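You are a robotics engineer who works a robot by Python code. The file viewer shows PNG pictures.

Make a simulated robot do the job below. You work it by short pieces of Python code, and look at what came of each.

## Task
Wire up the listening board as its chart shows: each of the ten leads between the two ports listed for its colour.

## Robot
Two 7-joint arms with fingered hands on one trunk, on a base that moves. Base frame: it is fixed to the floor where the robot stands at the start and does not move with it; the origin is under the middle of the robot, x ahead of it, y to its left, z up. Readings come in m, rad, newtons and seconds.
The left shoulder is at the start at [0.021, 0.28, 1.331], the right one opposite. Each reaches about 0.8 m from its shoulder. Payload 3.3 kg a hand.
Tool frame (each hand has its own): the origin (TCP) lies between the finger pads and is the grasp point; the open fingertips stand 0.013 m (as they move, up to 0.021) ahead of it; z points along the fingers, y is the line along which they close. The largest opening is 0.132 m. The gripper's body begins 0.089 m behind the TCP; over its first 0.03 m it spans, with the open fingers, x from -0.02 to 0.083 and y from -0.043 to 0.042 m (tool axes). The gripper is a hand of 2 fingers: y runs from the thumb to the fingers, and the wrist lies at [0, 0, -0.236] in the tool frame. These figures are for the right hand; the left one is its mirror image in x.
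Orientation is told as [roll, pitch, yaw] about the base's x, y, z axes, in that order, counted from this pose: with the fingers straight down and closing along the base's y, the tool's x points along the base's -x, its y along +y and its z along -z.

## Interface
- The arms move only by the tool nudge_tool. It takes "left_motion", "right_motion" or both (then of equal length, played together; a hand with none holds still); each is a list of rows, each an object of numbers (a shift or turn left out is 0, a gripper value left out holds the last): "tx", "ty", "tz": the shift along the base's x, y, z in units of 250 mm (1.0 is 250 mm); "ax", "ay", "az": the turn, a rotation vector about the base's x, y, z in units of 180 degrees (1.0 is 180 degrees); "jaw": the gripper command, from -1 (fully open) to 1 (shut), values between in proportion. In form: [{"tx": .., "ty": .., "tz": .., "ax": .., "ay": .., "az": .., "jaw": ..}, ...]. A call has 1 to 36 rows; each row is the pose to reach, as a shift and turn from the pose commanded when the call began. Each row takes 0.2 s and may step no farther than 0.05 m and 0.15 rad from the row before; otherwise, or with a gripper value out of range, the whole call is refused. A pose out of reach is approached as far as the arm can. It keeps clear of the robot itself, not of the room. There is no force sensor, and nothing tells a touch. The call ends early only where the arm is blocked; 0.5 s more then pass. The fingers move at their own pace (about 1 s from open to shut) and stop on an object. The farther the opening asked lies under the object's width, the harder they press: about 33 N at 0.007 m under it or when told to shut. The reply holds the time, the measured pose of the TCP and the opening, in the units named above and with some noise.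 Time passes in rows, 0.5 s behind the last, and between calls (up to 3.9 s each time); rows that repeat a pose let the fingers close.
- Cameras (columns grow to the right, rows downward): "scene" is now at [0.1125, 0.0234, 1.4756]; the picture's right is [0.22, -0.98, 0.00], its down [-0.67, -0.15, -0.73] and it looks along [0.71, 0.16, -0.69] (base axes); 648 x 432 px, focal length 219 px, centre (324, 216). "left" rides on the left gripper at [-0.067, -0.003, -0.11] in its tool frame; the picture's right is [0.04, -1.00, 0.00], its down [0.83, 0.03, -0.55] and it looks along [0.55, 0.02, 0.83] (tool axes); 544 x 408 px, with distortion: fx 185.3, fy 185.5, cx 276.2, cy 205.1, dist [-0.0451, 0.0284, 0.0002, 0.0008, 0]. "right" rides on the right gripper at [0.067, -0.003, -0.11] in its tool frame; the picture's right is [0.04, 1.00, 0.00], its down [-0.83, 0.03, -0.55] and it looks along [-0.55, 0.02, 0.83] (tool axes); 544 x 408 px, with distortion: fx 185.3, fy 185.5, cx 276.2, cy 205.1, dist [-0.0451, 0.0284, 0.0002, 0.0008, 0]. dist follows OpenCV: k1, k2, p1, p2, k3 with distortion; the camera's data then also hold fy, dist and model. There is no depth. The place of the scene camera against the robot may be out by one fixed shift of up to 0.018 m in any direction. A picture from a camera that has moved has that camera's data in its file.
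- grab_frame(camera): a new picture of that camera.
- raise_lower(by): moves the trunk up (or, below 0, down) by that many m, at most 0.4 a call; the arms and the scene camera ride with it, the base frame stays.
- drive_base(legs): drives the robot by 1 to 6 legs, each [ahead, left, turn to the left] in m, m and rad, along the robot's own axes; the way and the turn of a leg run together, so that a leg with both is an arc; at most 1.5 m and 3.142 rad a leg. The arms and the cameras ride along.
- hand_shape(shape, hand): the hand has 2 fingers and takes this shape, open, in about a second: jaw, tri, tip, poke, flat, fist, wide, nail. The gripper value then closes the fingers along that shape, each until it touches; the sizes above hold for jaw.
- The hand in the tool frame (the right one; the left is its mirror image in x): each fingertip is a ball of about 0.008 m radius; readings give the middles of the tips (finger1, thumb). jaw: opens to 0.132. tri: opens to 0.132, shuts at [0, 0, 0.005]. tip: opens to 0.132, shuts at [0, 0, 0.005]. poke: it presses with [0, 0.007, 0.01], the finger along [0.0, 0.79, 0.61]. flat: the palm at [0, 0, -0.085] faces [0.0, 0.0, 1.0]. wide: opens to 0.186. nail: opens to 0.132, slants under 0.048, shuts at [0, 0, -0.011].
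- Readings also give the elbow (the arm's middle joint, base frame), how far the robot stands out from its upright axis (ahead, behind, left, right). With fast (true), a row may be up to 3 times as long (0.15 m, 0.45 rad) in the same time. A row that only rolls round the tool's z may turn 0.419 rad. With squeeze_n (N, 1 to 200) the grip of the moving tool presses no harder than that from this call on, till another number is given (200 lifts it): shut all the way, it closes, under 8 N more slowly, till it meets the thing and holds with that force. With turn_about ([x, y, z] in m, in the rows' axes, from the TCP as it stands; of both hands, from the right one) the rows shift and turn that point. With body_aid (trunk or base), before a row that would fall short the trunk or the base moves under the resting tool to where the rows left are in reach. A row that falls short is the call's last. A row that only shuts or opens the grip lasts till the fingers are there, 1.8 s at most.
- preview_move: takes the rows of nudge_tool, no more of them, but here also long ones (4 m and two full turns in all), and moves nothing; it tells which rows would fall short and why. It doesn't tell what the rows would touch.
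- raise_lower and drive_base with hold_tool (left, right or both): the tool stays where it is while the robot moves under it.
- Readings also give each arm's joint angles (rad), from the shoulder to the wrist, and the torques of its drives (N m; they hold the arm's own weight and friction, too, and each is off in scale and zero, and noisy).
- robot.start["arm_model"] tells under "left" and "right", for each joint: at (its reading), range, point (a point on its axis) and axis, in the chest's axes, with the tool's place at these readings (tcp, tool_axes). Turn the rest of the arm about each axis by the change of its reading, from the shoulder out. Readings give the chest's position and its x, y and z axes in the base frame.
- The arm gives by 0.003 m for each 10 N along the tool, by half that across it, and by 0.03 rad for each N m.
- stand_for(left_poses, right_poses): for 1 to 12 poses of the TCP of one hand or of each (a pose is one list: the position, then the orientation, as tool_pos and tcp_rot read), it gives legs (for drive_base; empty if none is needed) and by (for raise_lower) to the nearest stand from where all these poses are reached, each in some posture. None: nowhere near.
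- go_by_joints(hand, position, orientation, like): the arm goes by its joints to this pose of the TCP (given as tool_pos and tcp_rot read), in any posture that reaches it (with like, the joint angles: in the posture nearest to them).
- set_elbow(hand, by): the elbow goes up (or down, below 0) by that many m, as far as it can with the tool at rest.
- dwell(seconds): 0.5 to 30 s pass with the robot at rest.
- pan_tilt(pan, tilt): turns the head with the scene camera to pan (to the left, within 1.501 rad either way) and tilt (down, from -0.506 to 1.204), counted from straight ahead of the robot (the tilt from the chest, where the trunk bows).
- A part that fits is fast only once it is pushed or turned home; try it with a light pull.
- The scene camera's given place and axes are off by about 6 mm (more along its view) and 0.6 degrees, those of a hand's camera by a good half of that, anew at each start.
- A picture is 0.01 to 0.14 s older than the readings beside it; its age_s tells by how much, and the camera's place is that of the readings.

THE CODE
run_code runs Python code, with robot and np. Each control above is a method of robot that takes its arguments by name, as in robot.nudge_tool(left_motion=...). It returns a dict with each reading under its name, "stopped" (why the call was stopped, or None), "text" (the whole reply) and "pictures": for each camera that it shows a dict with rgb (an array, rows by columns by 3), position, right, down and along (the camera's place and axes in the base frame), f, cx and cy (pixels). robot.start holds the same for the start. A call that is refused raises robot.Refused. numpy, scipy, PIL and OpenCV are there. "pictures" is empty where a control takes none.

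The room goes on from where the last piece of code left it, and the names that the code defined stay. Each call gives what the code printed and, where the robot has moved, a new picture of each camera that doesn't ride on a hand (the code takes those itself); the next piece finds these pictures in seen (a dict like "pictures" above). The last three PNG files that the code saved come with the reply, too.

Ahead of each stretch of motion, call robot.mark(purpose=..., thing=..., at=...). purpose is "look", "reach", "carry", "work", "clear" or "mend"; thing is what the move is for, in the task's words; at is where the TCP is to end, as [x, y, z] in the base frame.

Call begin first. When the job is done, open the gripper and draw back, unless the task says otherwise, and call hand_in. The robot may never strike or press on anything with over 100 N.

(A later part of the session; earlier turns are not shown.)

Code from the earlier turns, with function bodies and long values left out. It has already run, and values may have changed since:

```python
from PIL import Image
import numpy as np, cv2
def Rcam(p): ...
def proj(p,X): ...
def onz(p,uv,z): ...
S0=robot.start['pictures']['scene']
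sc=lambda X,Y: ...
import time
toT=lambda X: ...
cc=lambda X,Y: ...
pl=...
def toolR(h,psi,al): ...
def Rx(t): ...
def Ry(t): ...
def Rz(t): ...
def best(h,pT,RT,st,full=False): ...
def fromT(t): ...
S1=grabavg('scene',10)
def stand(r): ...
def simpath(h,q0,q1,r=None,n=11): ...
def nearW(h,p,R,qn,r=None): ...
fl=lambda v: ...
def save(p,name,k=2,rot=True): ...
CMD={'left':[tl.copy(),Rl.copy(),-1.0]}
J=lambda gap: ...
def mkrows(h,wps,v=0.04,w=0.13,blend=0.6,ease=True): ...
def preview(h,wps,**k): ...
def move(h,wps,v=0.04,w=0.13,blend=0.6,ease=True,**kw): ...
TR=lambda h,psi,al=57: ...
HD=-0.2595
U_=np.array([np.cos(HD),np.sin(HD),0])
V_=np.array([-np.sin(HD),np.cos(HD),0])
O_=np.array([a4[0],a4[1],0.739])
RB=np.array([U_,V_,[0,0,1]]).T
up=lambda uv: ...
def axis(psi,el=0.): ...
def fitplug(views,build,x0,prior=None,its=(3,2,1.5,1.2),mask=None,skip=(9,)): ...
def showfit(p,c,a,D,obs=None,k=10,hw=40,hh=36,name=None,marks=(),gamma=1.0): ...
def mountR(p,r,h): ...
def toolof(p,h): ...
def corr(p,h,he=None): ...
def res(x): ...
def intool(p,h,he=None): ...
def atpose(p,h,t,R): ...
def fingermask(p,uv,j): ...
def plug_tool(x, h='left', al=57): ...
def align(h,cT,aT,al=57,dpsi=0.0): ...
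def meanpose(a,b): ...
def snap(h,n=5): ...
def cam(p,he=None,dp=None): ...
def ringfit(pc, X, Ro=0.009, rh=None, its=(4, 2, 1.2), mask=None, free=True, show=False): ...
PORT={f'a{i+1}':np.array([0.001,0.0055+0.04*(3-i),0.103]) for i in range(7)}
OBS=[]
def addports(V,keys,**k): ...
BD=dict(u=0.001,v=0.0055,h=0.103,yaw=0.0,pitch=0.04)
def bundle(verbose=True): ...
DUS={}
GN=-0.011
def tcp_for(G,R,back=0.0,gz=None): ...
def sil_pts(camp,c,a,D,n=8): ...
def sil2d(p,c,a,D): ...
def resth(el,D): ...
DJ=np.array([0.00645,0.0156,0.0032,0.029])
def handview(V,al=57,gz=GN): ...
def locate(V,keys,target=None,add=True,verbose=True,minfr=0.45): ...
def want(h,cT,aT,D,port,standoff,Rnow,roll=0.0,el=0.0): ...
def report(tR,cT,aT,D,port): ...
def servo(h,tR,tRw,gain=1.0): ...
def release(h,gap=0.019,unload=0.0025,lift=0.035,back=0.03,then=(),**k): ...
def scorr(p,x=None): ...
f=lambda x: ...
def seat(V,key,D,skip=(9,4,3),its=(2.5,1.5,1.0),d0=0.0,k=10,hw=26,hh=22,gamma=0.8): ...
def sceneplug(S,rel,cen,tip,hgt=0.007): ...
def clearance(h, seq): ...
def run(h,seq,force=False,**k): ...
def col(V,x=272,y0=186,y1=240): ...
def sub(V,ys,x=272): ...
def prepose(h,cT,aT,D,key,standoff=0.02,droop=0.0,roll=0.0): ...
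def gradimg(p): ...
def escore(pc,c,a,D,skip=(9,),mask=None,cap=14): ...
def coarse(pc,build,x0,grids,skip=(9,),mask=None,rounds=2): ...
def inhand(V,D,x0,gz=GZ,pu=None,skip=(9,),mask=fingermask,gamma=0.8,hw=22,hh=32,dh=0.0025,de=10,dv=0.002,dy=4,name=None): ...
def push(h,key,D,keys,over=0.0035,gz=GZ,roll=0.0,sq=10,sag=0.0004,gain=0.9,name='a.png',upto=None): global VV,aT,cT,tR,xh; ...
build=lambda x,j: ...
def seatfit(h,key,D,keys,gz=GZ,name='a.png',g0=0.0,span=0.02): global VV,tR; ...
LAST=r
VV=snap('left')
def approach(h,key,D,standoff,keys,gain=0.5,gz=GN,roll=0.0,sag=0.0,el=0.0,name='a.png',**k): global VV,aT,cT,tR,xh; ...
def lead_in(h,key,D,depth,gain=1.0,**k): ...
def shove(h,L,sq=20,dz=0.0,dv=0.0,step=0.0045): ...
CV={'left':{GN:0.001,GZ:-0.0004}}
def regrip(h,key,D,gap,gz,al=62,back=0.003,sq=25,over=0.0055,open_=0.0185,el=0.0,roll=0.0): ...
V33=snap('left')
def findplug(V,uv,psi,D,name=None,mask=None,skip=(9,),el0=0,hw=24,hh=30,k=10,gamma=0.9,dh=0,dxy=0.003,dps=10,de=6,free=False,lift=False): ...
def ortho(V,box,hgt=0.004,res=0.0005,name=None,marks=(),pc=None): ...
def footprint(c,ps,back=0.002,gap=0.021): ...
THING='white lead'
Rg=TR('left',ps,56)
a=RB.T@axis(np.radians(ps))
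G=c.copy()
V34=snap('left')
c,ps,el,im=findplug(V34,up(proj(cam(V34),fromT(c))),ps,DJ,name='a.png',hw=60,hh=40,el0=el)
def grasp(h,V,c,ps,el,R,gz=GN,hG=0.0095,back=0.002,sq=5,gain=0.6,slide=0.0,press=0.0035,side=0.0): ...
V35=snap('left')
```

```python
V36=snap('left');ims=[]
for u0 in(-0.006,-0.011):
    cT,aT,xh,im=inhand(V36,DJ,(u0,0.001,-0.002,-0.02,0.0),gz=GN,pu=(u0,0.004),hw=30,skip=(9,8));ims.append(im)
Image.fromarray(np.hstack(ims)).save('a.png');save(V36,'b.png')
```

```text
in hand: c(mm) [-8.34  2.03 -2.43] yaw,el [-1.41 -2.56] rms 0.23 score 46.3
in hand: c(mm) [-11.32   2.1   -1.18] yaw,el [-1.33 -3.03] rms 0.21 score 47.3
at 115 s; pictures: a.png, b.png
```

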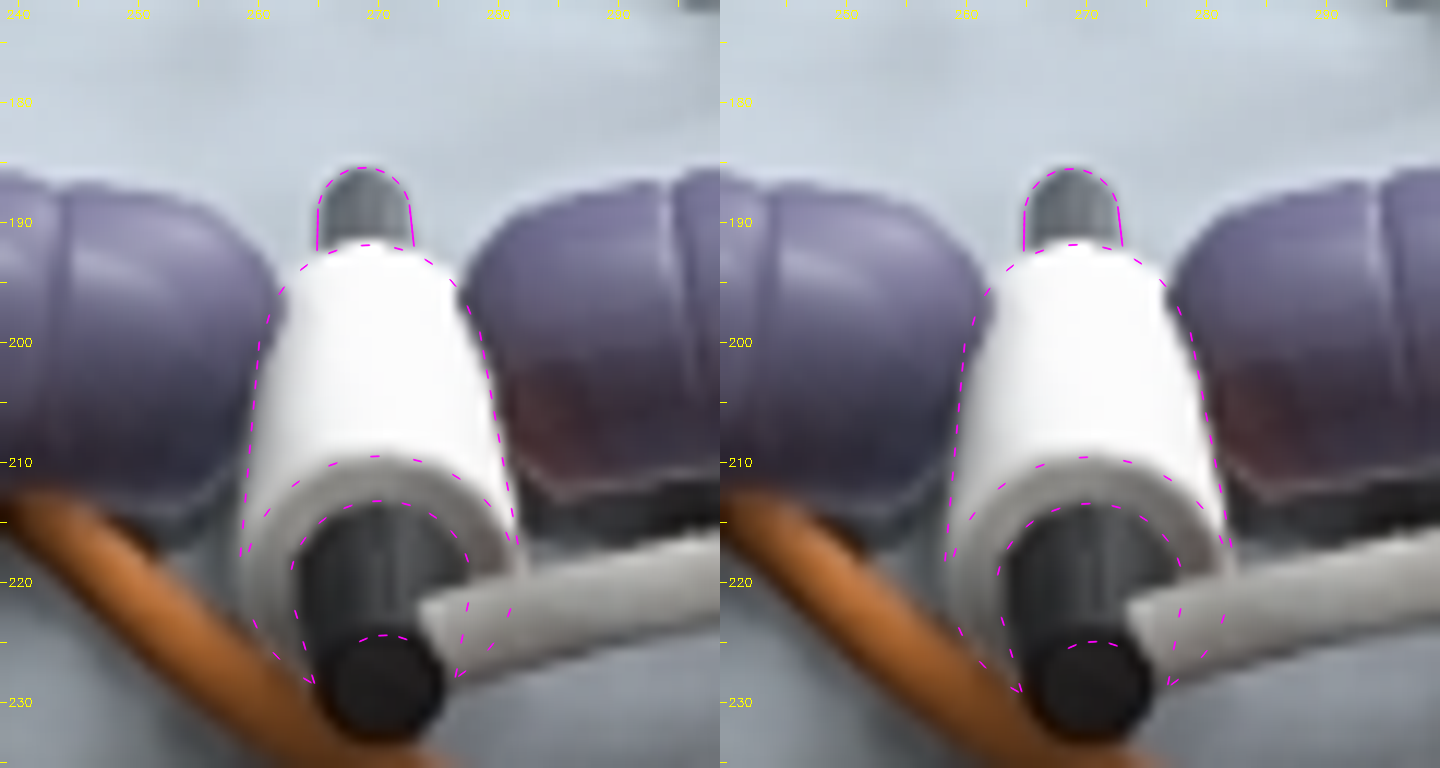

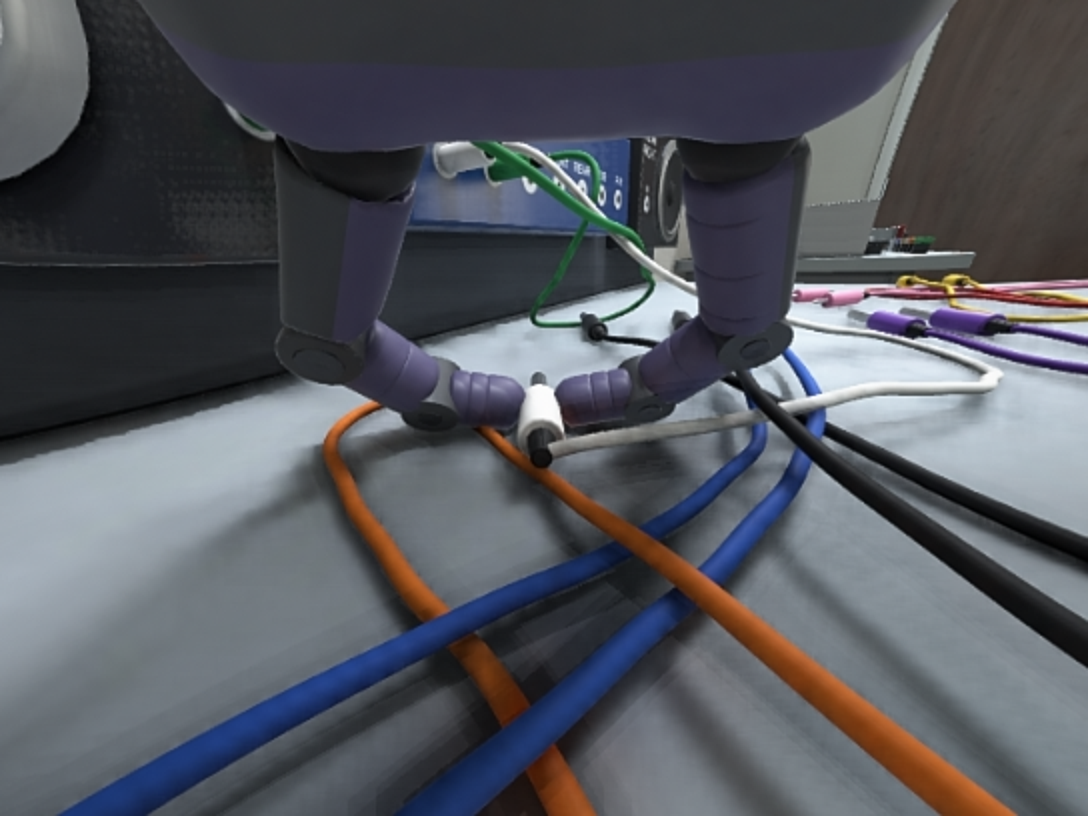

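```python
PORT['FL']=np.array([PORT['RL'][0],0.2152,0.270]);PORT['FR']=np.array([PORT['RR'][0],-0.2045,0.2705])
pp,Rp=prepose('left',cT,aT,DJ,'FL',0.022,droop=6)
robot.mark(purpose='carry',thing=THING,at=fl(pp+0.04*U_))
p0=CMD['left'][0]
wps=[(p0+[0,0,0.018]-0.004*U_,None,None,0.008),(fromT((-0.135,0.205,0.07)),TR('left',-35,57),None,0.025),(fromT((-0.125,0.215,0.19)),Rp,None,0.035),(pp,Rp,None,0.025)]
print(preview('left',wps+[(pp+0.05*U_,None,None)])['text'])
r=move('left',wps,squeeze_n=10)
V37=snap('left');save(V37,'b.png',3)
cT,aT,xh,im=inhand(V37,DJ,xh+[0,0,-0.002,0,0.2],gz=GN,pu=(-0.011,0.002),name='a.png',de=16,dh=0.004,skip=(9,8),hh=45)
tR=locate(V37,['FL','r1','r2','r3','aer'],'FL');report(tR,cT,aT,DJ,PORT['FL'])
```

```text
every row is in reach
left fingertips at the last pose, as now bent (base frame): [[0.971, 0.332, 1.01], [0.977, 0.356, 1.01]]
t=119.0 rows=16 T=[-0.0529  0.2119  0.2613] err(mm)=[ 0.9 -0.9  0.2] rot=[0.003 0.002 0.001] gap=0.0072 q=[0.298, 2.407, -1.192, 1.822, -0.22, 0.234, 0.845]
in hand: c(mm) [-8.78  2.21 -4.27] yaw,el [-1.03  2.83] rms 0.26 score 46.0
  FL fr=1.00 d=[-0.6   1.13];  r1 fr=1.00 d=[0.19 0.57];  r2 fr=1.00 d=[0.27 0.6 ];  r3 fr=1.00 d=[0.45 0.64];
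tip-port mm (u,v,h) [-19.25   0.05  -3.87] yaw,el [ 0.35 -0.36] tilt 60.2
at 119 s; pictures: scene, b.png, a.png
```

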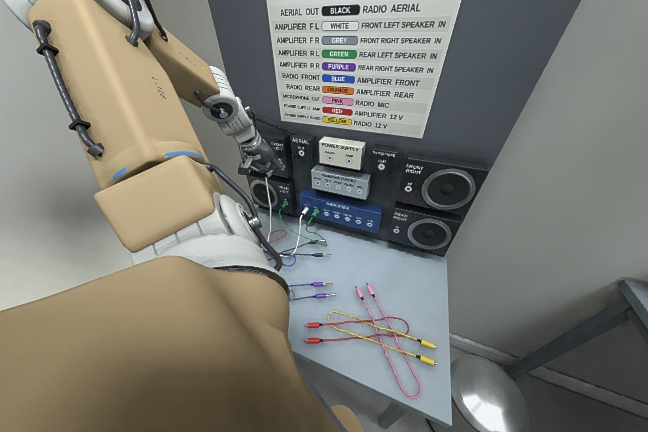

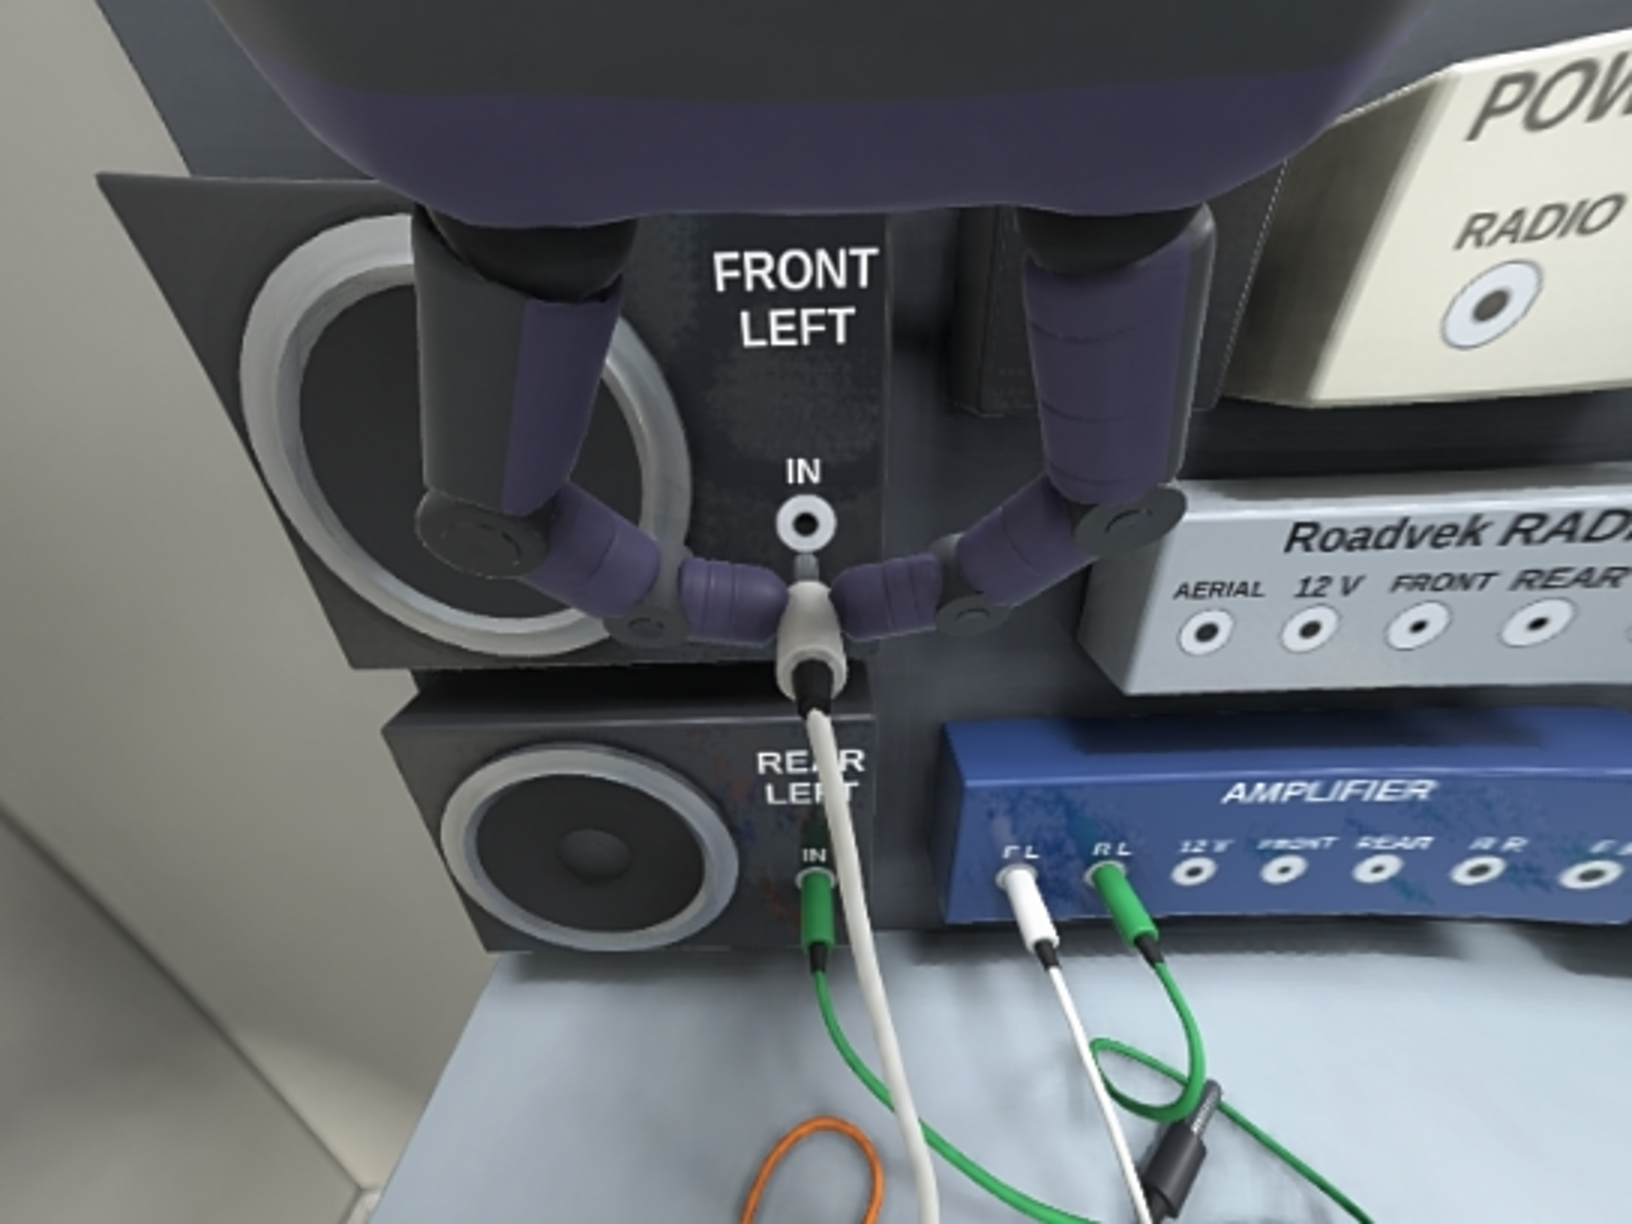

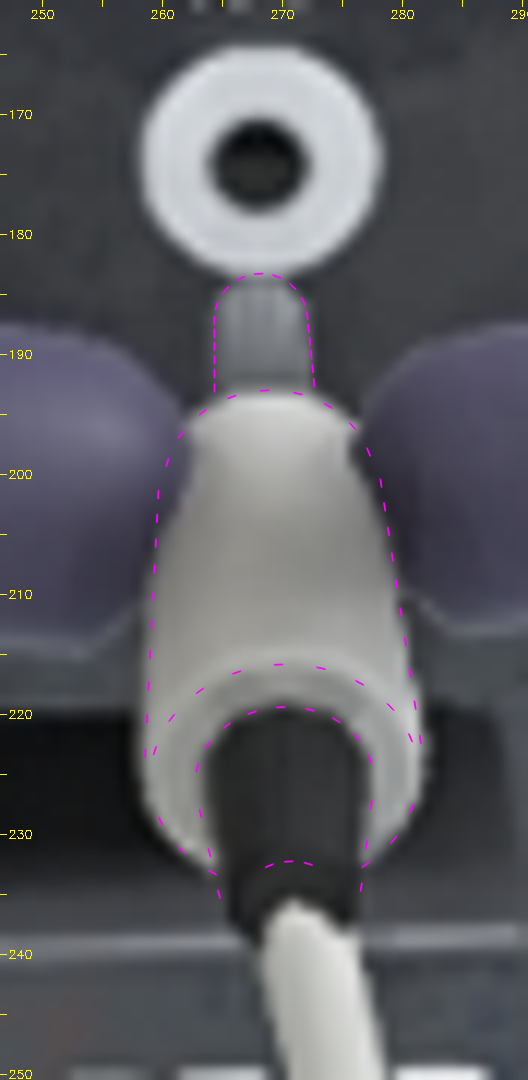

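```python
PORT['psR']=np.array([BD['u']-BD['yaw']*0.035,0.035,0.3235]);PORT['psA']=np.array([BD['u']+BD['yaw']*0.025,-0.025,0.3235])
ALLK=['FL','FR','RR','r1','r2','r3','r4','r5','a3','a4','a5','a6','a7','psR','psA','aer','mic']
OBS[:]=[o for o in OBS if o[0] is not V37]
tR=locate(V37,ALLK,'FL')
for k in ('r1','r2','r3','r4','r5','psR','psA','aer','mic','FL','FR'):DUS[k]=0.0006
DUS['RL']=DUS['RR']=0.0006
t0=time.time();bundle(False);print(time.time()-t0);print({k:(v*1e3).round(1) for k,v in PORT.items()})
tR=locate(V37,ALLK,'FL',add=False);cT,aT,xh,im=inhand(V37,DJ,xh,gz=GN,pu=(-0.010,0.002),skip=(9,8),de=3,dh=0.001);report(tR,cT,aT,DJ,PORT['FL'])
```

```text
FL fr=1.00 d=[-0.6   1.13];  r1 fr=1.00 d=[0.19 0.57];  r2 fr=1.00 d=[0.27 0.6 ];  r3 fr=1.00 d=[0.45 0.64];  r4 fr=0.97 d=[0.6  0.77];  a3 fr=1.00 d=[-0.07  1.29];  a4 fr=1.00 d=[0.01 1.2 ];  a5 fr=1.00 d=[0.09 1.39];  a6 fr=1.00 d=[0.17 1.31];  a7 fr=0.97 d=[0.31 1.4 ];  psR fr=1.00 d=[0.53 0.36];
cost 30.7 n 194 max 2.4
left [-1.1603 -2.6898 -1.8683  7.9225 -0.3333 -0.302 ] [0.5667 0.5363 0.7542 0.9241 1.6876 1.4114]
right [-0. -0.  0.  0.  0.  0.] [2. 2. 2. 4. 4. 4.]
board [ -0.0422   4.8608 103.1789  13.0874  40.0615] [0.6074 0.6156 0.7901 1.957  0.0747]
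16.305864572525024
{'a1': array([ -1.7, 125. , 103.2]), 'a2': array([ -1.2,  85. , 103.2]), 'a3': array([ -0.6,  45. , 103.2]), 'a4': array([ -0.1,   4.9, 103.2]), 'a5': array([  0.4, -35.2, 103.2]), 'a6': array([  0.9, -75.3, 103.2]), 'a7': array([   1.5, -115.3,  103.2]), 'RR': array([   2.7, -205.5,  105.3]), 'RL': array([ -2.8, 215.1, 105.3]), 'FL': array([ -2.9, 215. , 270.7]), 'aer': array([ -2.9, 131.2, 322.7]), 'psR': array([ -0.5,  35. , 323.6]), 'psA': array([ -0.7, -25. , 323.5]), 'mic': array([   0.6, -118.4,  323.8]), 'FR': array([   2.6, -205. ,  270.5]), 'r1': array([ -1. ,  77. , 227.4]), 'r2': array([ -0.6,  40.9, 227.4]), 'r3': array([ -0.2,   5.1, 227.5]), 'r4': array([  0.4, -31.1, 227.5]), 'r5': array([  0.8, -67. , 227.4])}
  FL fr=1.00 d=[-0.31  0.1 ];  r1 fr=1.00 d=[-0.3   0.17];  r2 fr=1.00 d=[-0.27  0.19];  r3 fr=1.00 d=[-0.27  0.17];  r4 fr=0.97 d=[-0.21  0.23];  a3 fr=1.00 d=[-0.39  0.34];  a4 fr=1.00 d=[-0.31  0.26];  a5 fr=1.00 d=[-0.28  0.36];  a6 fr=1.00 d=[-0.24  0.3 ];  a7 fr=0.97 d=[-0.11  0.36];  psR fr=1.00 d=[-0.26  0.16];
in hand: c(mm) [-8.25  2.34 -4.39] yaw,el [-1.08  2.86] rms 0.27 score 46.2
tip-port mm (u,v,h) [-19.35   0.12  -3.94] yaw,el [ 0.35 -0.33] tilt 60.2
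at 119 s; pictures: none, as the robot has not moved
```

```python
approach('left','FL',DJ,0.004,ALLK,gain=0.5)
```

```text
t=123.3 rows=3 T=[-0.0371  0.2135  0.263 ] err(mm)=[ 0.8  0.8 -2. ] rot=[0.006 0.006 0.007] gap=0.0072 q=[0.267, 2.377, -1.15, 1.756, -0.236, 0.269, 0.852]
in hand: c(mm) [-9.47  2.26 -2.85] yaw,el [-1.91  6.25] rms 0.36 score 47.9
  FL fr=0.85 d=[ 0.25 -0.98];  r1 fr=1.00 d=[ 0.47 -0.68];  r2 fr=1.00 d=[ 0.56 -0.69];  r3 fr=1.00 d=[ 0.52 -0.76];  a3 fr=1.00 d=[ 0.44 -0.36];  a4 fr=1.00 d=[ 0.64 -0.3 ];  a5 fr=1.00 d=[ 0.77 -0.26];  a6 fr=1.00 d=[ 1.   -0.16];  psR fr=0.62 d=[ 1.16 -0.52];
tip-port mm (u,v,h) [-5.25  0.37  3.3 ] yaw,el [-0.52  3.08] tilt 60.2
actual-cmd [ 0.44  0.9  -0.63]
at 123 s; pictures: scene, a.png
```

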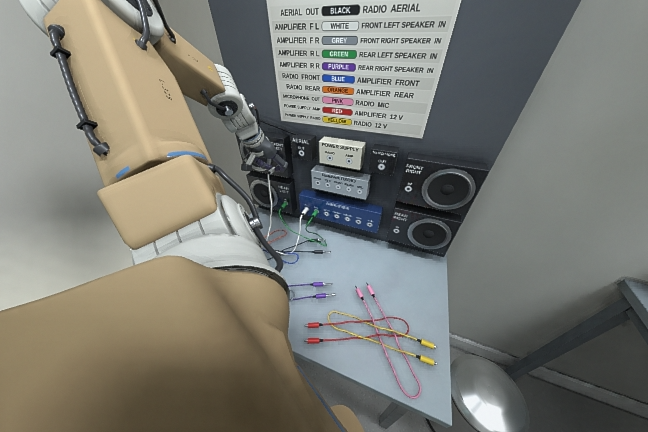

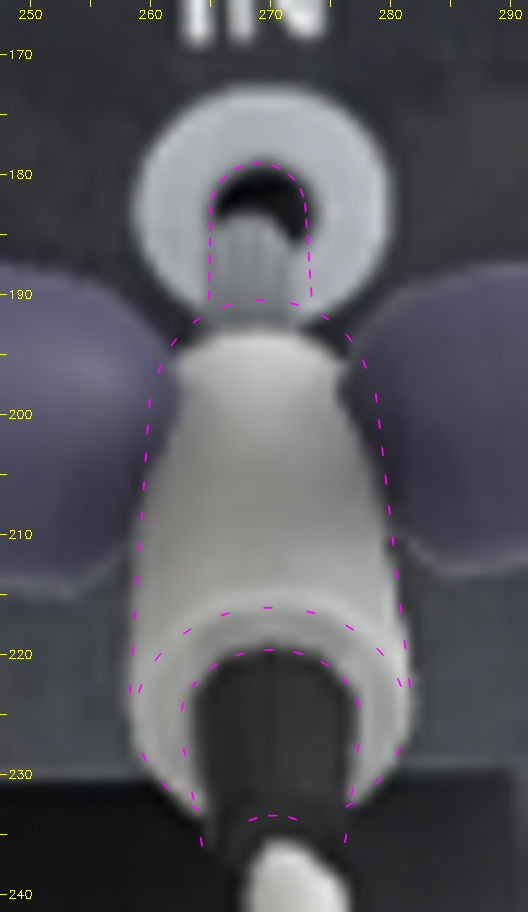

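```python
def portmask(V,key,rh):
    pc=cam(V);th=np.linspace(0,2*np.pi,120);e=np.c_[0*th,np.cos(th),np.sin(th)]@RB.T
    pts=np.r_[proj(pc,fromT(PORT[key])+rh*e),proj(pc,fromT(PORT[key])+0.009*e)]
    m=np.full((408*4,544*4),255,np.uint8);q=np.round(pts*4).astype(int);q=q[(q[:,0]>=0)&(q[:,0]<2176)&(q[:,1]>=0)&(q[:,1]<1632)];m[q[:,1],q[:,0]]=0
    dt=cv2.distanceTransform(m,cv2.DIST_L2,3)/4
    def f(p,uv,j):
        q=np.clip(np.round(uv*4).astype(int),0,[2175,1631]);return fingermask(p,uv,j)*np.clip((dt[q[:,1],q[:,0]]-0.9)/0.6,0,1)
    return f
def check(h,key,D,keys,gz=GN,name='a.png',dh=0.0012,de=6,skip=(9,8),pus=0.0005,fresh=True,hh=38):
    global cT,aT,xh,tR,VV
    if fresh:VV=snap(h)
    tR=locate(VV,keys,key,add=fresh)
    cT,aT,xh,im=inhand(VV,D,xh,gz=gz,pu=(xh[0],pus),dh=dh,de=de,dv=0.0008,dy=2,name=name,hh=hh,skip=skip,mask=portmask(VV,key,D[2]+0.0004))
    report(tR,cT,aT,D,PORT[key]);print('actual-cmd',(RB.T@(tR[0]-CMD[h][0])*1e3).round(2))
def approach(h,key,D,standoff,keys,gain=0.5,gz=GN,roll=0.0,sag=0.0,el=0.0,name='a.png',**k):
    pw,Rw=servo(h,tR,want(h,cT,aT,D,PORT[key]+[0,0,sag],standoff,tR[1],roll,np.radians(el)),gain)
    r=move(h,[(pw,Rw,None)],v=0.008,w=0.06,ease=False,**k)
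    check(h,key,D,keys,gz,name)
xh=np.array([-0.0087,0.0023,-0.0042,np.radians(-1.08),np.radians(2.86)])
check('left','FL',DJ,ALLK,fresh=False)
```

```text
FL fr=0.85 d=[ 0.25 -0.98];  r1 fr=1.00 d=[ 0.47 -0.68];  r2 fr=1.00 d=[ 0.56 -0.69];  r3 fr=1.00 d=[ 0.52 -0.76];  a3 fr=1.00 d=[ 0.44 -0.36];  a4 fr=1.00 d=[ 0.64 -0.3 ];  a5 fr=1.00 d=[ 0.77 -0.26];  a6 fr=1.00 d=[ 1.   -0.16];  psR fr=0.62 d=[ 1.16 -0.52];
in hand: c(mm) [-8.66  2.45 -4.28] yaw,el [-0.99  2.74] rms 0.23 score 39.4
tip-port mm (u,v,h) [-4.47  1.31 -0.9 ] yaw,el [ 0.41 -0.42] tilt 60.2
actual-cmd [ 0.44  0.9  -0.63]
at 123 s; pictures: a.png
```

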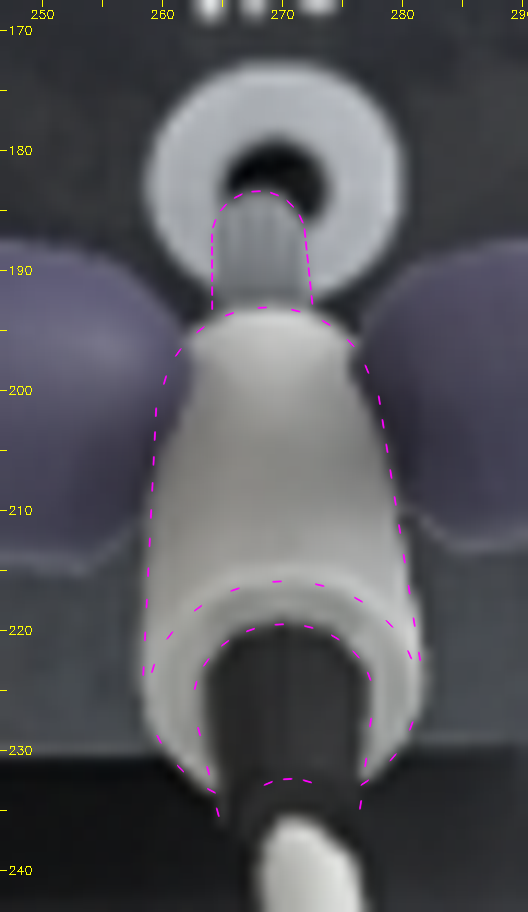

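```python
r=lead_in('left','FL',DJ,0.017);print(r['left_joint torques'])
g=seatfit('left','FL',DJ,[k for k in ALLK if k!='FL'],gz=GN,g0=0.008,span=0.016)
```

```text
t=125.3 rows=7 T=[-0.0175  0.214   0.2642] err(mm)=[-1.   2.2 -1.4] rot=[0.006 0.006 0.007] gap=0.0076 q=[0.215, 2.332, -1.089, 1.665, -0.257, 0.304, 0.86]
[2.32, 13.43, 3.73, -4.47, 1.01, -0.77, 0.02]
  r1 fr=0.97 d=[ 0.3  -0.62];  r2 fr=0.97 d=[ 0.26 -0.57];  r3 fr=0.97 d=[ 0.2  -0.48];  a3 fr=1.00 d=[ 0.22 -0.32];  a4 fr=1.00 d=[ 0.19 -0.49];  a5 fr=0.95 d=[ 0.18 -0.32];  aer fr=0.47 d=[0.11 0.16];
seat gap mm 12.51 yaw,el [-0.4  4.5] rms 0.42 centre in hand [-7.7  2.  -5.9] actual-cmd [-0.86  1.53 -1.19]
at 125 s; pictures: scene, a.png
```

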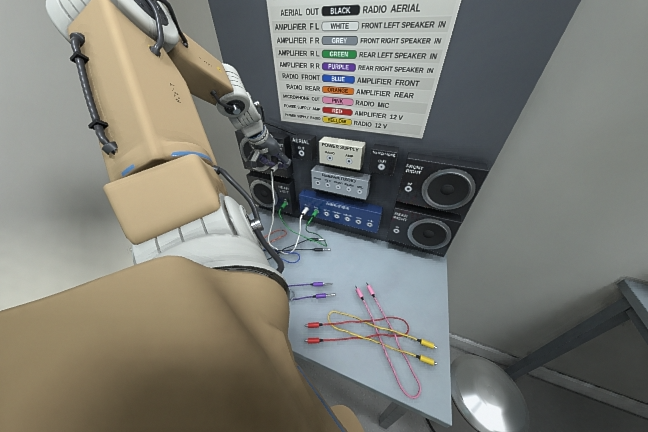

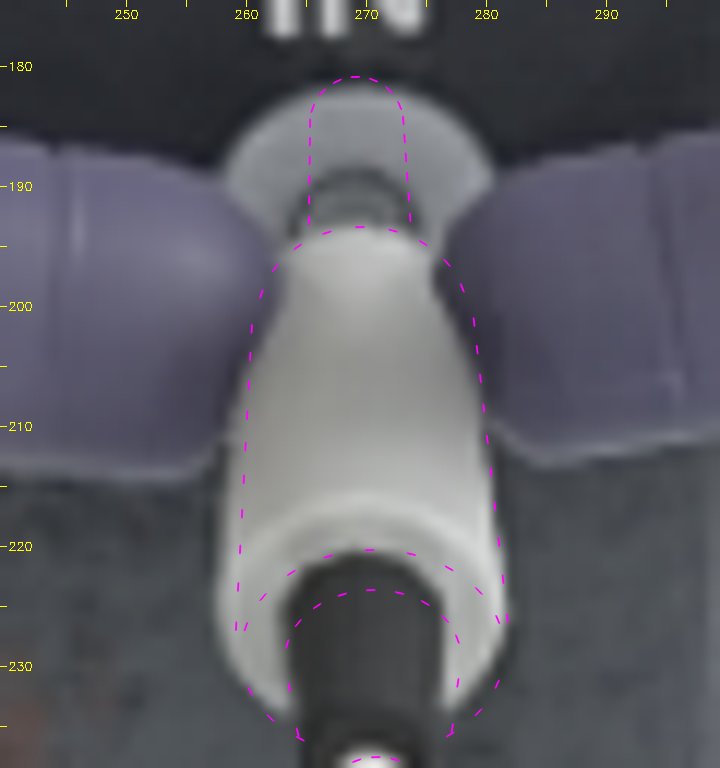

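```python
r=regrip('left','FL',DJ,0.014,GN,al=60,sq=28,over=0.0065)
g=seatfit('left','FL',DJ,[k for k in ALLK if k!='FL'],gz=GN,span=0.008)
```

```text
t=129.9 rows=13 T=[-0.0121  0.2147  0.2646] err(mm)=[-2.7  1.4 -0.1] rot=[0.006 0.01  0.003] gap=0.0084 q=[0.202, 2.309, -1.079, 1.623, -0.258, 0.335, 0.834]
[3.42, 15.18, 6.47, -6.18, 2.23, -1.88, 0.09]
  r1 fr=0.97 d=[0.11 1.06];  r2 fr=0.95 d=[0.21 1.08];  r3 fr=0.97 d=[0.37 1.06];  a3 fr=1.00 d=[0.11 1.6 ];  a4 fr=1.00 d=[0.34 1.71];  a5 fr=1.00 d=[0.47 1.6 ];  a6 fr=0.75 d=[0.64 1.59];  aer fr=0.57 d=[-0.27  1.38];
seat gap mm -0.98 yaw,el [0.1 0.2] rms 0.23 centre in hand [ 0.6  0.2 -1.7] actual-cmd [-3.1   1.28 -1.98]
at 130 s; pictures: scene, a.png
```

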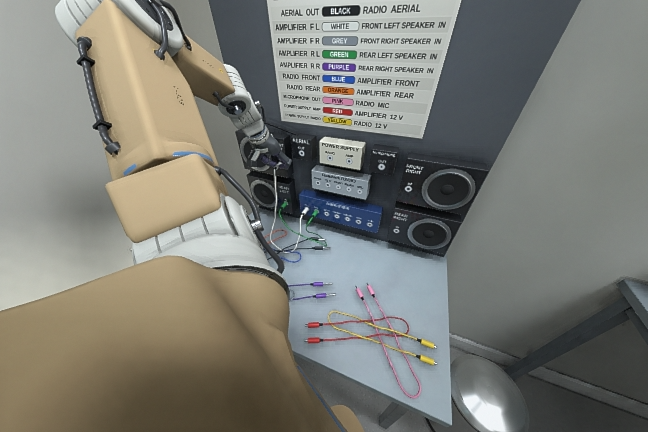

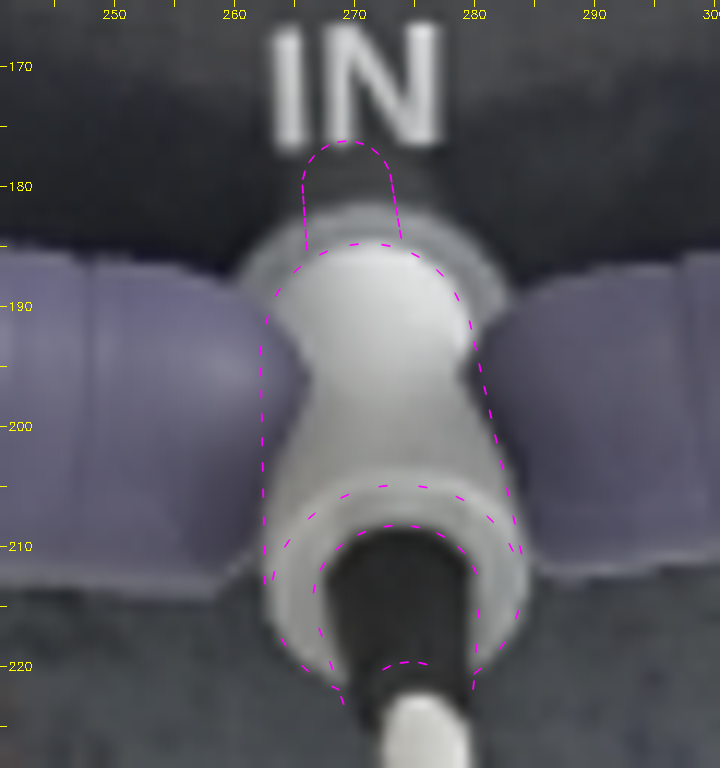

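```python
S1c=scorr(S1);S0c=scorr(S0)
PL={}
for cname,v in pl.items():
    PL[cname]=[]
    for a_,b_ in v:
        A_=toT(onz(S0c,cc(*a_),0.746));B_=toT(onz(S0c,cc(*b_),0.746));d=B_-A_
        PL[cname].append(((A_+B_)/2,np.degrees(np.arctan2(d[1],d[0]))))
    print(cname,[(p.round(3),round(a)) for p,a in PL[cname]])
print('table corners',[toT(onz(S0c,u,0.7395)).round(3) for u in (sc(750,1243),sc(40,905),sc(838,855),sc(280,683))],'legs',toT(onz(S0c,(367,363),0)),toT(onz(S0c,(267,307),0)),'base',toT(np.array([0.2072,0.1046,0])),-0.965-HD)
def bestB(h,G,R,st,gz=GN):
    su,sv,yaw,sh=st;Rb=Rz(yaw)@Ry(0.03);p=np.array(G)-R[:,2]*gz
    return best(h,Rb.T@(p-np.array([su+0.009*np.cos(yaw),sv+0.009*np.sin(yaw),sh])),Rb.T@R,(0,0,0,0))
def baseok(st):
    su,sv,yaw,sh=st
    for leg in([-0.365,0.355],[-0.365,-0.345]):
        d=Rz(yaw)[:2,:2].T@(np.array(leg)-[su,sv])
        if np.linalg.norm(np.maximum(np.abs(d)-[0.26,0.26],0))<0.07: return False
    return su+0.15*abs(np.cos(yaw))+0.13*abs(np.sin(yaw))<-0.47
def tR_(h,psi,al,roll=0): return Rx(np.radians(roll))@toolR(h,np.radians(psi),np.radians(al))
def search2(h,picks,ins,yaws,svr,top=5):
    T=[]
    for k,roll in ins:
        T+=[(k,PORT[k]+[-0.015,0,0],tR_(h,0,65,roll)),(k+'p',PORT[k]+[-0.06,0,0],tR_(h,0,60,roll))]
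    for k,(p,a) in picks:T.append((k,p,tR_(h,a,57)))
    res=[]
    for su in(-0.66,-.69,-.72,-.75):
      for sv in svr:
        for yaw in np.radians(yaws):
          for sh in(.36,.40,.44,.48):
            st=(su,sv,yaw,sh)
            if not baseok(st):continue
            ms=[]
            for k,p,R in T:
                ms.append(bestB(h,p,R,st))
                if ms[-1]<0.05:break
            else:res.append((min(ms),st,ms))
    res.sort(key=lambda r:-r[0]);print([t[0] for t in T])
    for r in res[:top]:print('  ',round(r[0],2),np.round(r[1],2),np.round(r[2],2))
picks=[(k+str(i),PL[k][i]) for k in('red','pink','blue','orange','grey') for i in(0,1)]
search2('right',picks,[('a3',25),('a5',25),('a7',25),('r3',0),('r4',25),('r5',25),('psA',0),('mic',0),('FR',0)],[20,30,40,50],np.arange(0.05,0.4,0.04))
```

```text
red [(array([-0.347, -0.057,  0.007]), 116), (array([-0.381, -0.076,  0.007]), 116)]
yellow [(array([-0.277, -0.344,  0.007]), -88), (array([-0.315, -0.345,  0.007]), -86)]
pink [(array([-0.205, -0.146,  0.007]), 42), (array([-0.183, -0.176,  0.007]), 38)]
green [(array([-0.09 , -0.282,  0.007]), -101), (array([-0.129, -0.273,  0.007]), -101)]
purple [(array([-0.227, -0.02 ,  0.007]), -65), (array([-0.26 , -0.043,  0.007]), -56)]
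black [(array([-0.106,  0.046,  0.007]), -49), (array([-0.135,  0.018,  0.007]), -50)]
white [(array([-0.134,  0.165,  0.007]), 12), (array([-0.121,  0.118,  0.007]), 12)]
blue [(array([-0.127,  0.326,  0.007]), 61), (array([-0.098,  0.303,  0.007]), 57)]
orange [(array([-0.273,  0.322,  0.007]), 147), (array([-0.289,  0.287,  0.007]), 147)]
grey [(array([-0.345,  0.288,  0.007]), 108), (array([-0.382,  0.276,  0.007]), 112)]
table corners [array([-0.415, -0.401,  0.001]), array([-0.433,  0.378,  0.001]), array([ 0.055, -0.385,  0.001]), array([0.022, 0.388, 0.001])] legs [-0.3402 -0.3778 -0.739 ] [-0.35    0.3458 -0.739 ] base [-0.6891 -0.2126 -0.739 ] -0.7055
['a3', 'a3p', 'a5', 'a5p', 'a7', 'a7p', 'r3', 'r3p', 'r4', 'r4p', 'r5', 'r5p', 'psA', 'psAp', 'mic', 'micp', 'FR', 'FRp', 'red0', 'red1', 'pink0', 'pink1', 'blue0', 'blue1', 'orange0', 'orange1', 'grey0', 'grey1']
   0.47 [-0.72  0.25  0.7   0.48] [1.02 0.8  0.95 0.87 0.69 0.86 0.59 0.57 0.79 0.65 0.78 0.61 0.47 0.47 0.51 0.47 0.63 0.54 0.88 0.85 0.67 0.67 1.02 0.98 0.65 0.67 0.67 0.57]
   0.42 [-0.75  0.25  0.7   0.48] [0.91 0.95 0.74 0.93 0.42 0.88 0.54 0.62 0.82 0.74 0.82 0.71 0.47 0.49 0.52 0.52 0.65 0.62 0.9  0.92 0.77 0.77 0.89 0.82 0.55 0.63 0.75 0.65]
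   0.42 [-0.72  0.21  0.7   0.48] [0.98 0.8  1.03 0.86 0.83 0.85 0.54 0.56 0.81 0.67 0.79 0.65 0.43 0.45 0.49 0.47 0.62 0.55 0.78 0.73 0.42 0.66 0.93 0.88 0.6  0.67 0.73 0.64]
   0.42 [-0.75  0.13  0.87  0.48] [1.02 0.73 0.95 0.8  0.89 0.78 0.55 0.55 0.76 0.62 0.72 0.55 0.42 0.42 0.47 0.42 0.56 0.45 0.69 0.64 0.42 0.67 0.79 0.75 0.43 0.68 0.82 0.73]
   0.41 [-0.75  0.17  0.87  0.48] [1.01 0.76 0.91 0.8  0.86 0.79 0.59 0.55 0.71 0.54 0.68 0.48 0.45 0.42 0.47 0.41 0.57 0.42 0.78 0.55 0.57 0.57 0.93 0.89 0.61 0.71 0.73 0.64]
at 130 s; pictures: none, as the robot has not moved
```

```python
park=fromT((-0.235,-0.21,0.30));Rpark=TR('left',-45,55)
robot.mark(purpose='clear',thing='white lead',at=fl(park))
r=release('left',gap=0.02,unload=0.003,then=[(fromT((-0.13,0.10,0.31)),TR('left',-10,60),None)],v=0.045)
V38=snap('left');save(V38,'a.png',3)
print(preview('left',[(park,Rpark,None)])['text'])
```

```text
t=132.9 rows=10 T=[-0.1291  0.1011  0.31  ] err(mm)=[0.9 1.1 0. ] rot=[ 0.008  0.    -0.002] gap=0.02 q=[0.674, 2.548, -0.892, 2.272, -0.668, 0.188, 0.815]
left hand would fall short: row 4, 5, 6, 7, 8, 9, 10 (row 4: joint 2, 4 at its end (1 is at the shoulder); short by 0.02 m and 0.035 rad; the last pose is in reach with the trunk moved by -0.1 m; with body_aid the robot looks for a place from which the rows are in reach)
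left fingertips at the last pose, as now bent (base frame): [[0.629, -0.012, 1.048], [0.661, 0.007, 1.048]]
at 133 s; pictures: scene, a.png
```

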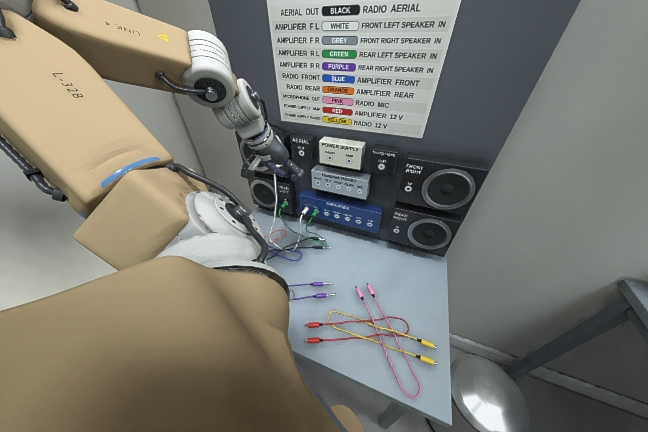

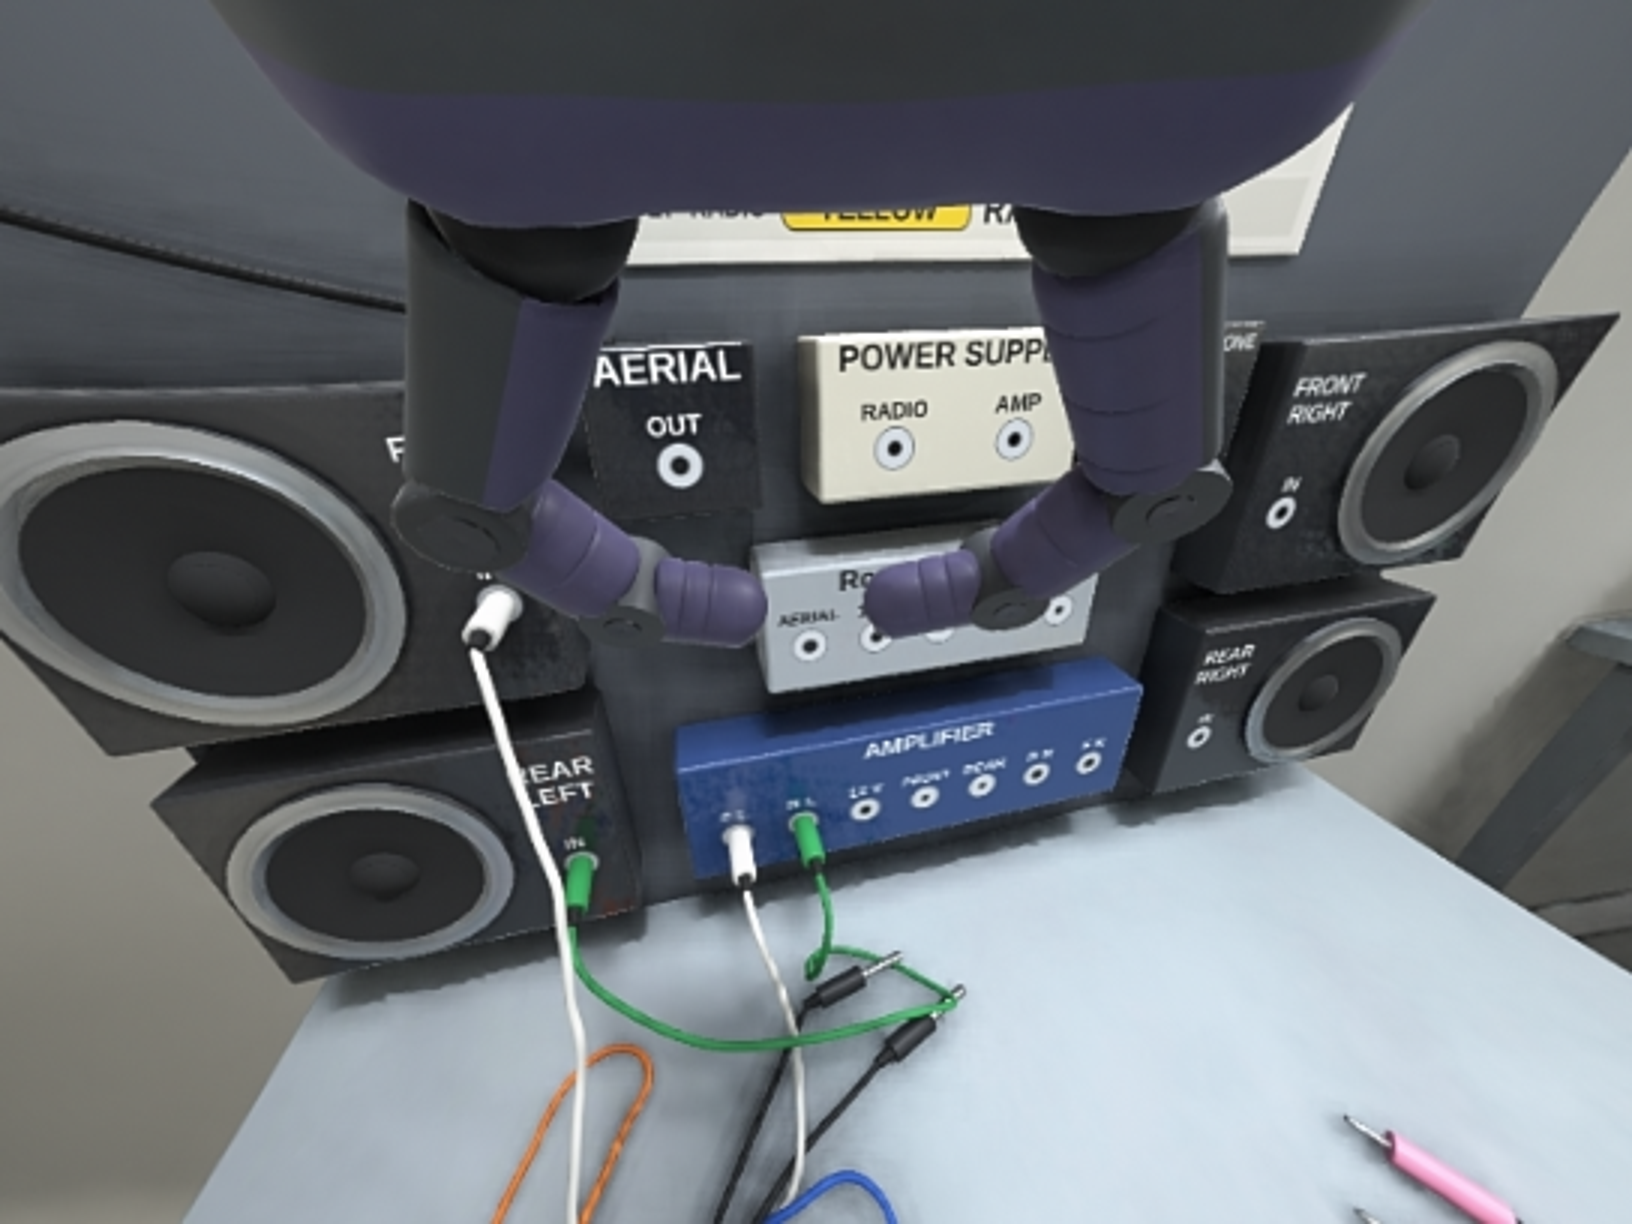

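```python
tR=locate(V38,ALLK)
ims=[seat(V38,k,DJ,skip=(9,4,3,8),its=(1.2,0.8),k=12,hw=16,hh=20) for k in('FL','RL','a1','a2')];Image.fromarray(np.hstack(ims)).save('a.png')
bundle(False);print({k:(PORT[k]*1e3).round(1) for k in('aer','psR','psA','FR','FL','RR')})
C,A=stand(LAST)
for t,psi,al in[((-0.25,-0.21,0.2),-45,55),((-0.22,-0.2,0.22),-45,50)]:
    res_=nearW('left',fromT(t),TR('left',psi,al),np.array([0.5,0.7,-0.7,1.8,-0.4,-0.8,0]));print(t,res_)
parkL=fromT((-0.22,-0.2,0.22));RparkL=TR('left',-45,50);qpark=res_[0]
simpath('left',LAST['left_joint angles'],qpark)
```

```text
FR fr=0.90 d=[-0.23 -0.27];  RR fr=0.75 d=[-0.35 -0.45];  r1 fr=1.00 d=[-0.01 -0.43];  r2 fr=0.62 d=[ 0.17 -0.45];  r5 fr=0.93 d=[ 0.12 -0.19];  a3 fr=0.90 d=[-0.22 -0.48];  a4 fr=1.00 d=[-0.23 -0.37];  a5 fr=1.00 d=[-0.33 -0.36];  a6 fr=0.75 d=[-0.25 -0.38];  a7 fr=0.72 d=[-0.38 -0.43];  psR fr=1.00 d=[ 0.17 -0.28];  psA fr=1.00 d=[0.8  0.08];  aer fr=1.00 d=[-0.93  0.66];
FL gap mm 0.44 yaw,el [ 0.8 -0.1] rms 0.3
RL gap mm -2.85 yaw,el [-0.3  3.8] rms 0.41
a1 gap mm -2.07 yaw,el [0.8 5.1] rms 0.47
a2 gap mm -1.83 yaw,el [1.1 1. ] rms 0.38
cost 32.7 n 224 max 2.4
left [-1.1503 -2.7194 -1.8663  7.8296 -0.5154 -0.3344] [0.5366 0.533  0.752  0.8886 1.3478 1.3742]
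right [ 0.  0.  0.  0. -0. -0.] [2. 2. 2. 4. 4. 4.]
board [ -0.1095   4.9228 103.1532  13.2449  40.049 ] [0.5852 0.612  0.7837 1.8886 0.0701]
{'aer': array([ -1.8, 130.3, 323.3]), 'psR': array([ -0.6,  35.3, 323.4]), 'psA': array([  0.2, -24.6, 323.5]), 'FR': array([   2.6, -204.9,  270.4]), 'FL': array([ -3. , 215.1, 270.4]), 'RR': array([   2.7, -205.4,  105.2])}
(-0.25, -0.21, 0.2) None
(-0.22, -0.2, 0.22) None
Traceback (most recent call last):
  File "code80", line 8, in <module>
    parkL=fromT((-0.22,-0.2,0.22));RparkL=TR('left',-45,50);qpark=res_[0]
                                                                  ~~~~^^^
TypeError: 'NoneType' object is not subscriptable
at 133 s; pictures: a.png
```

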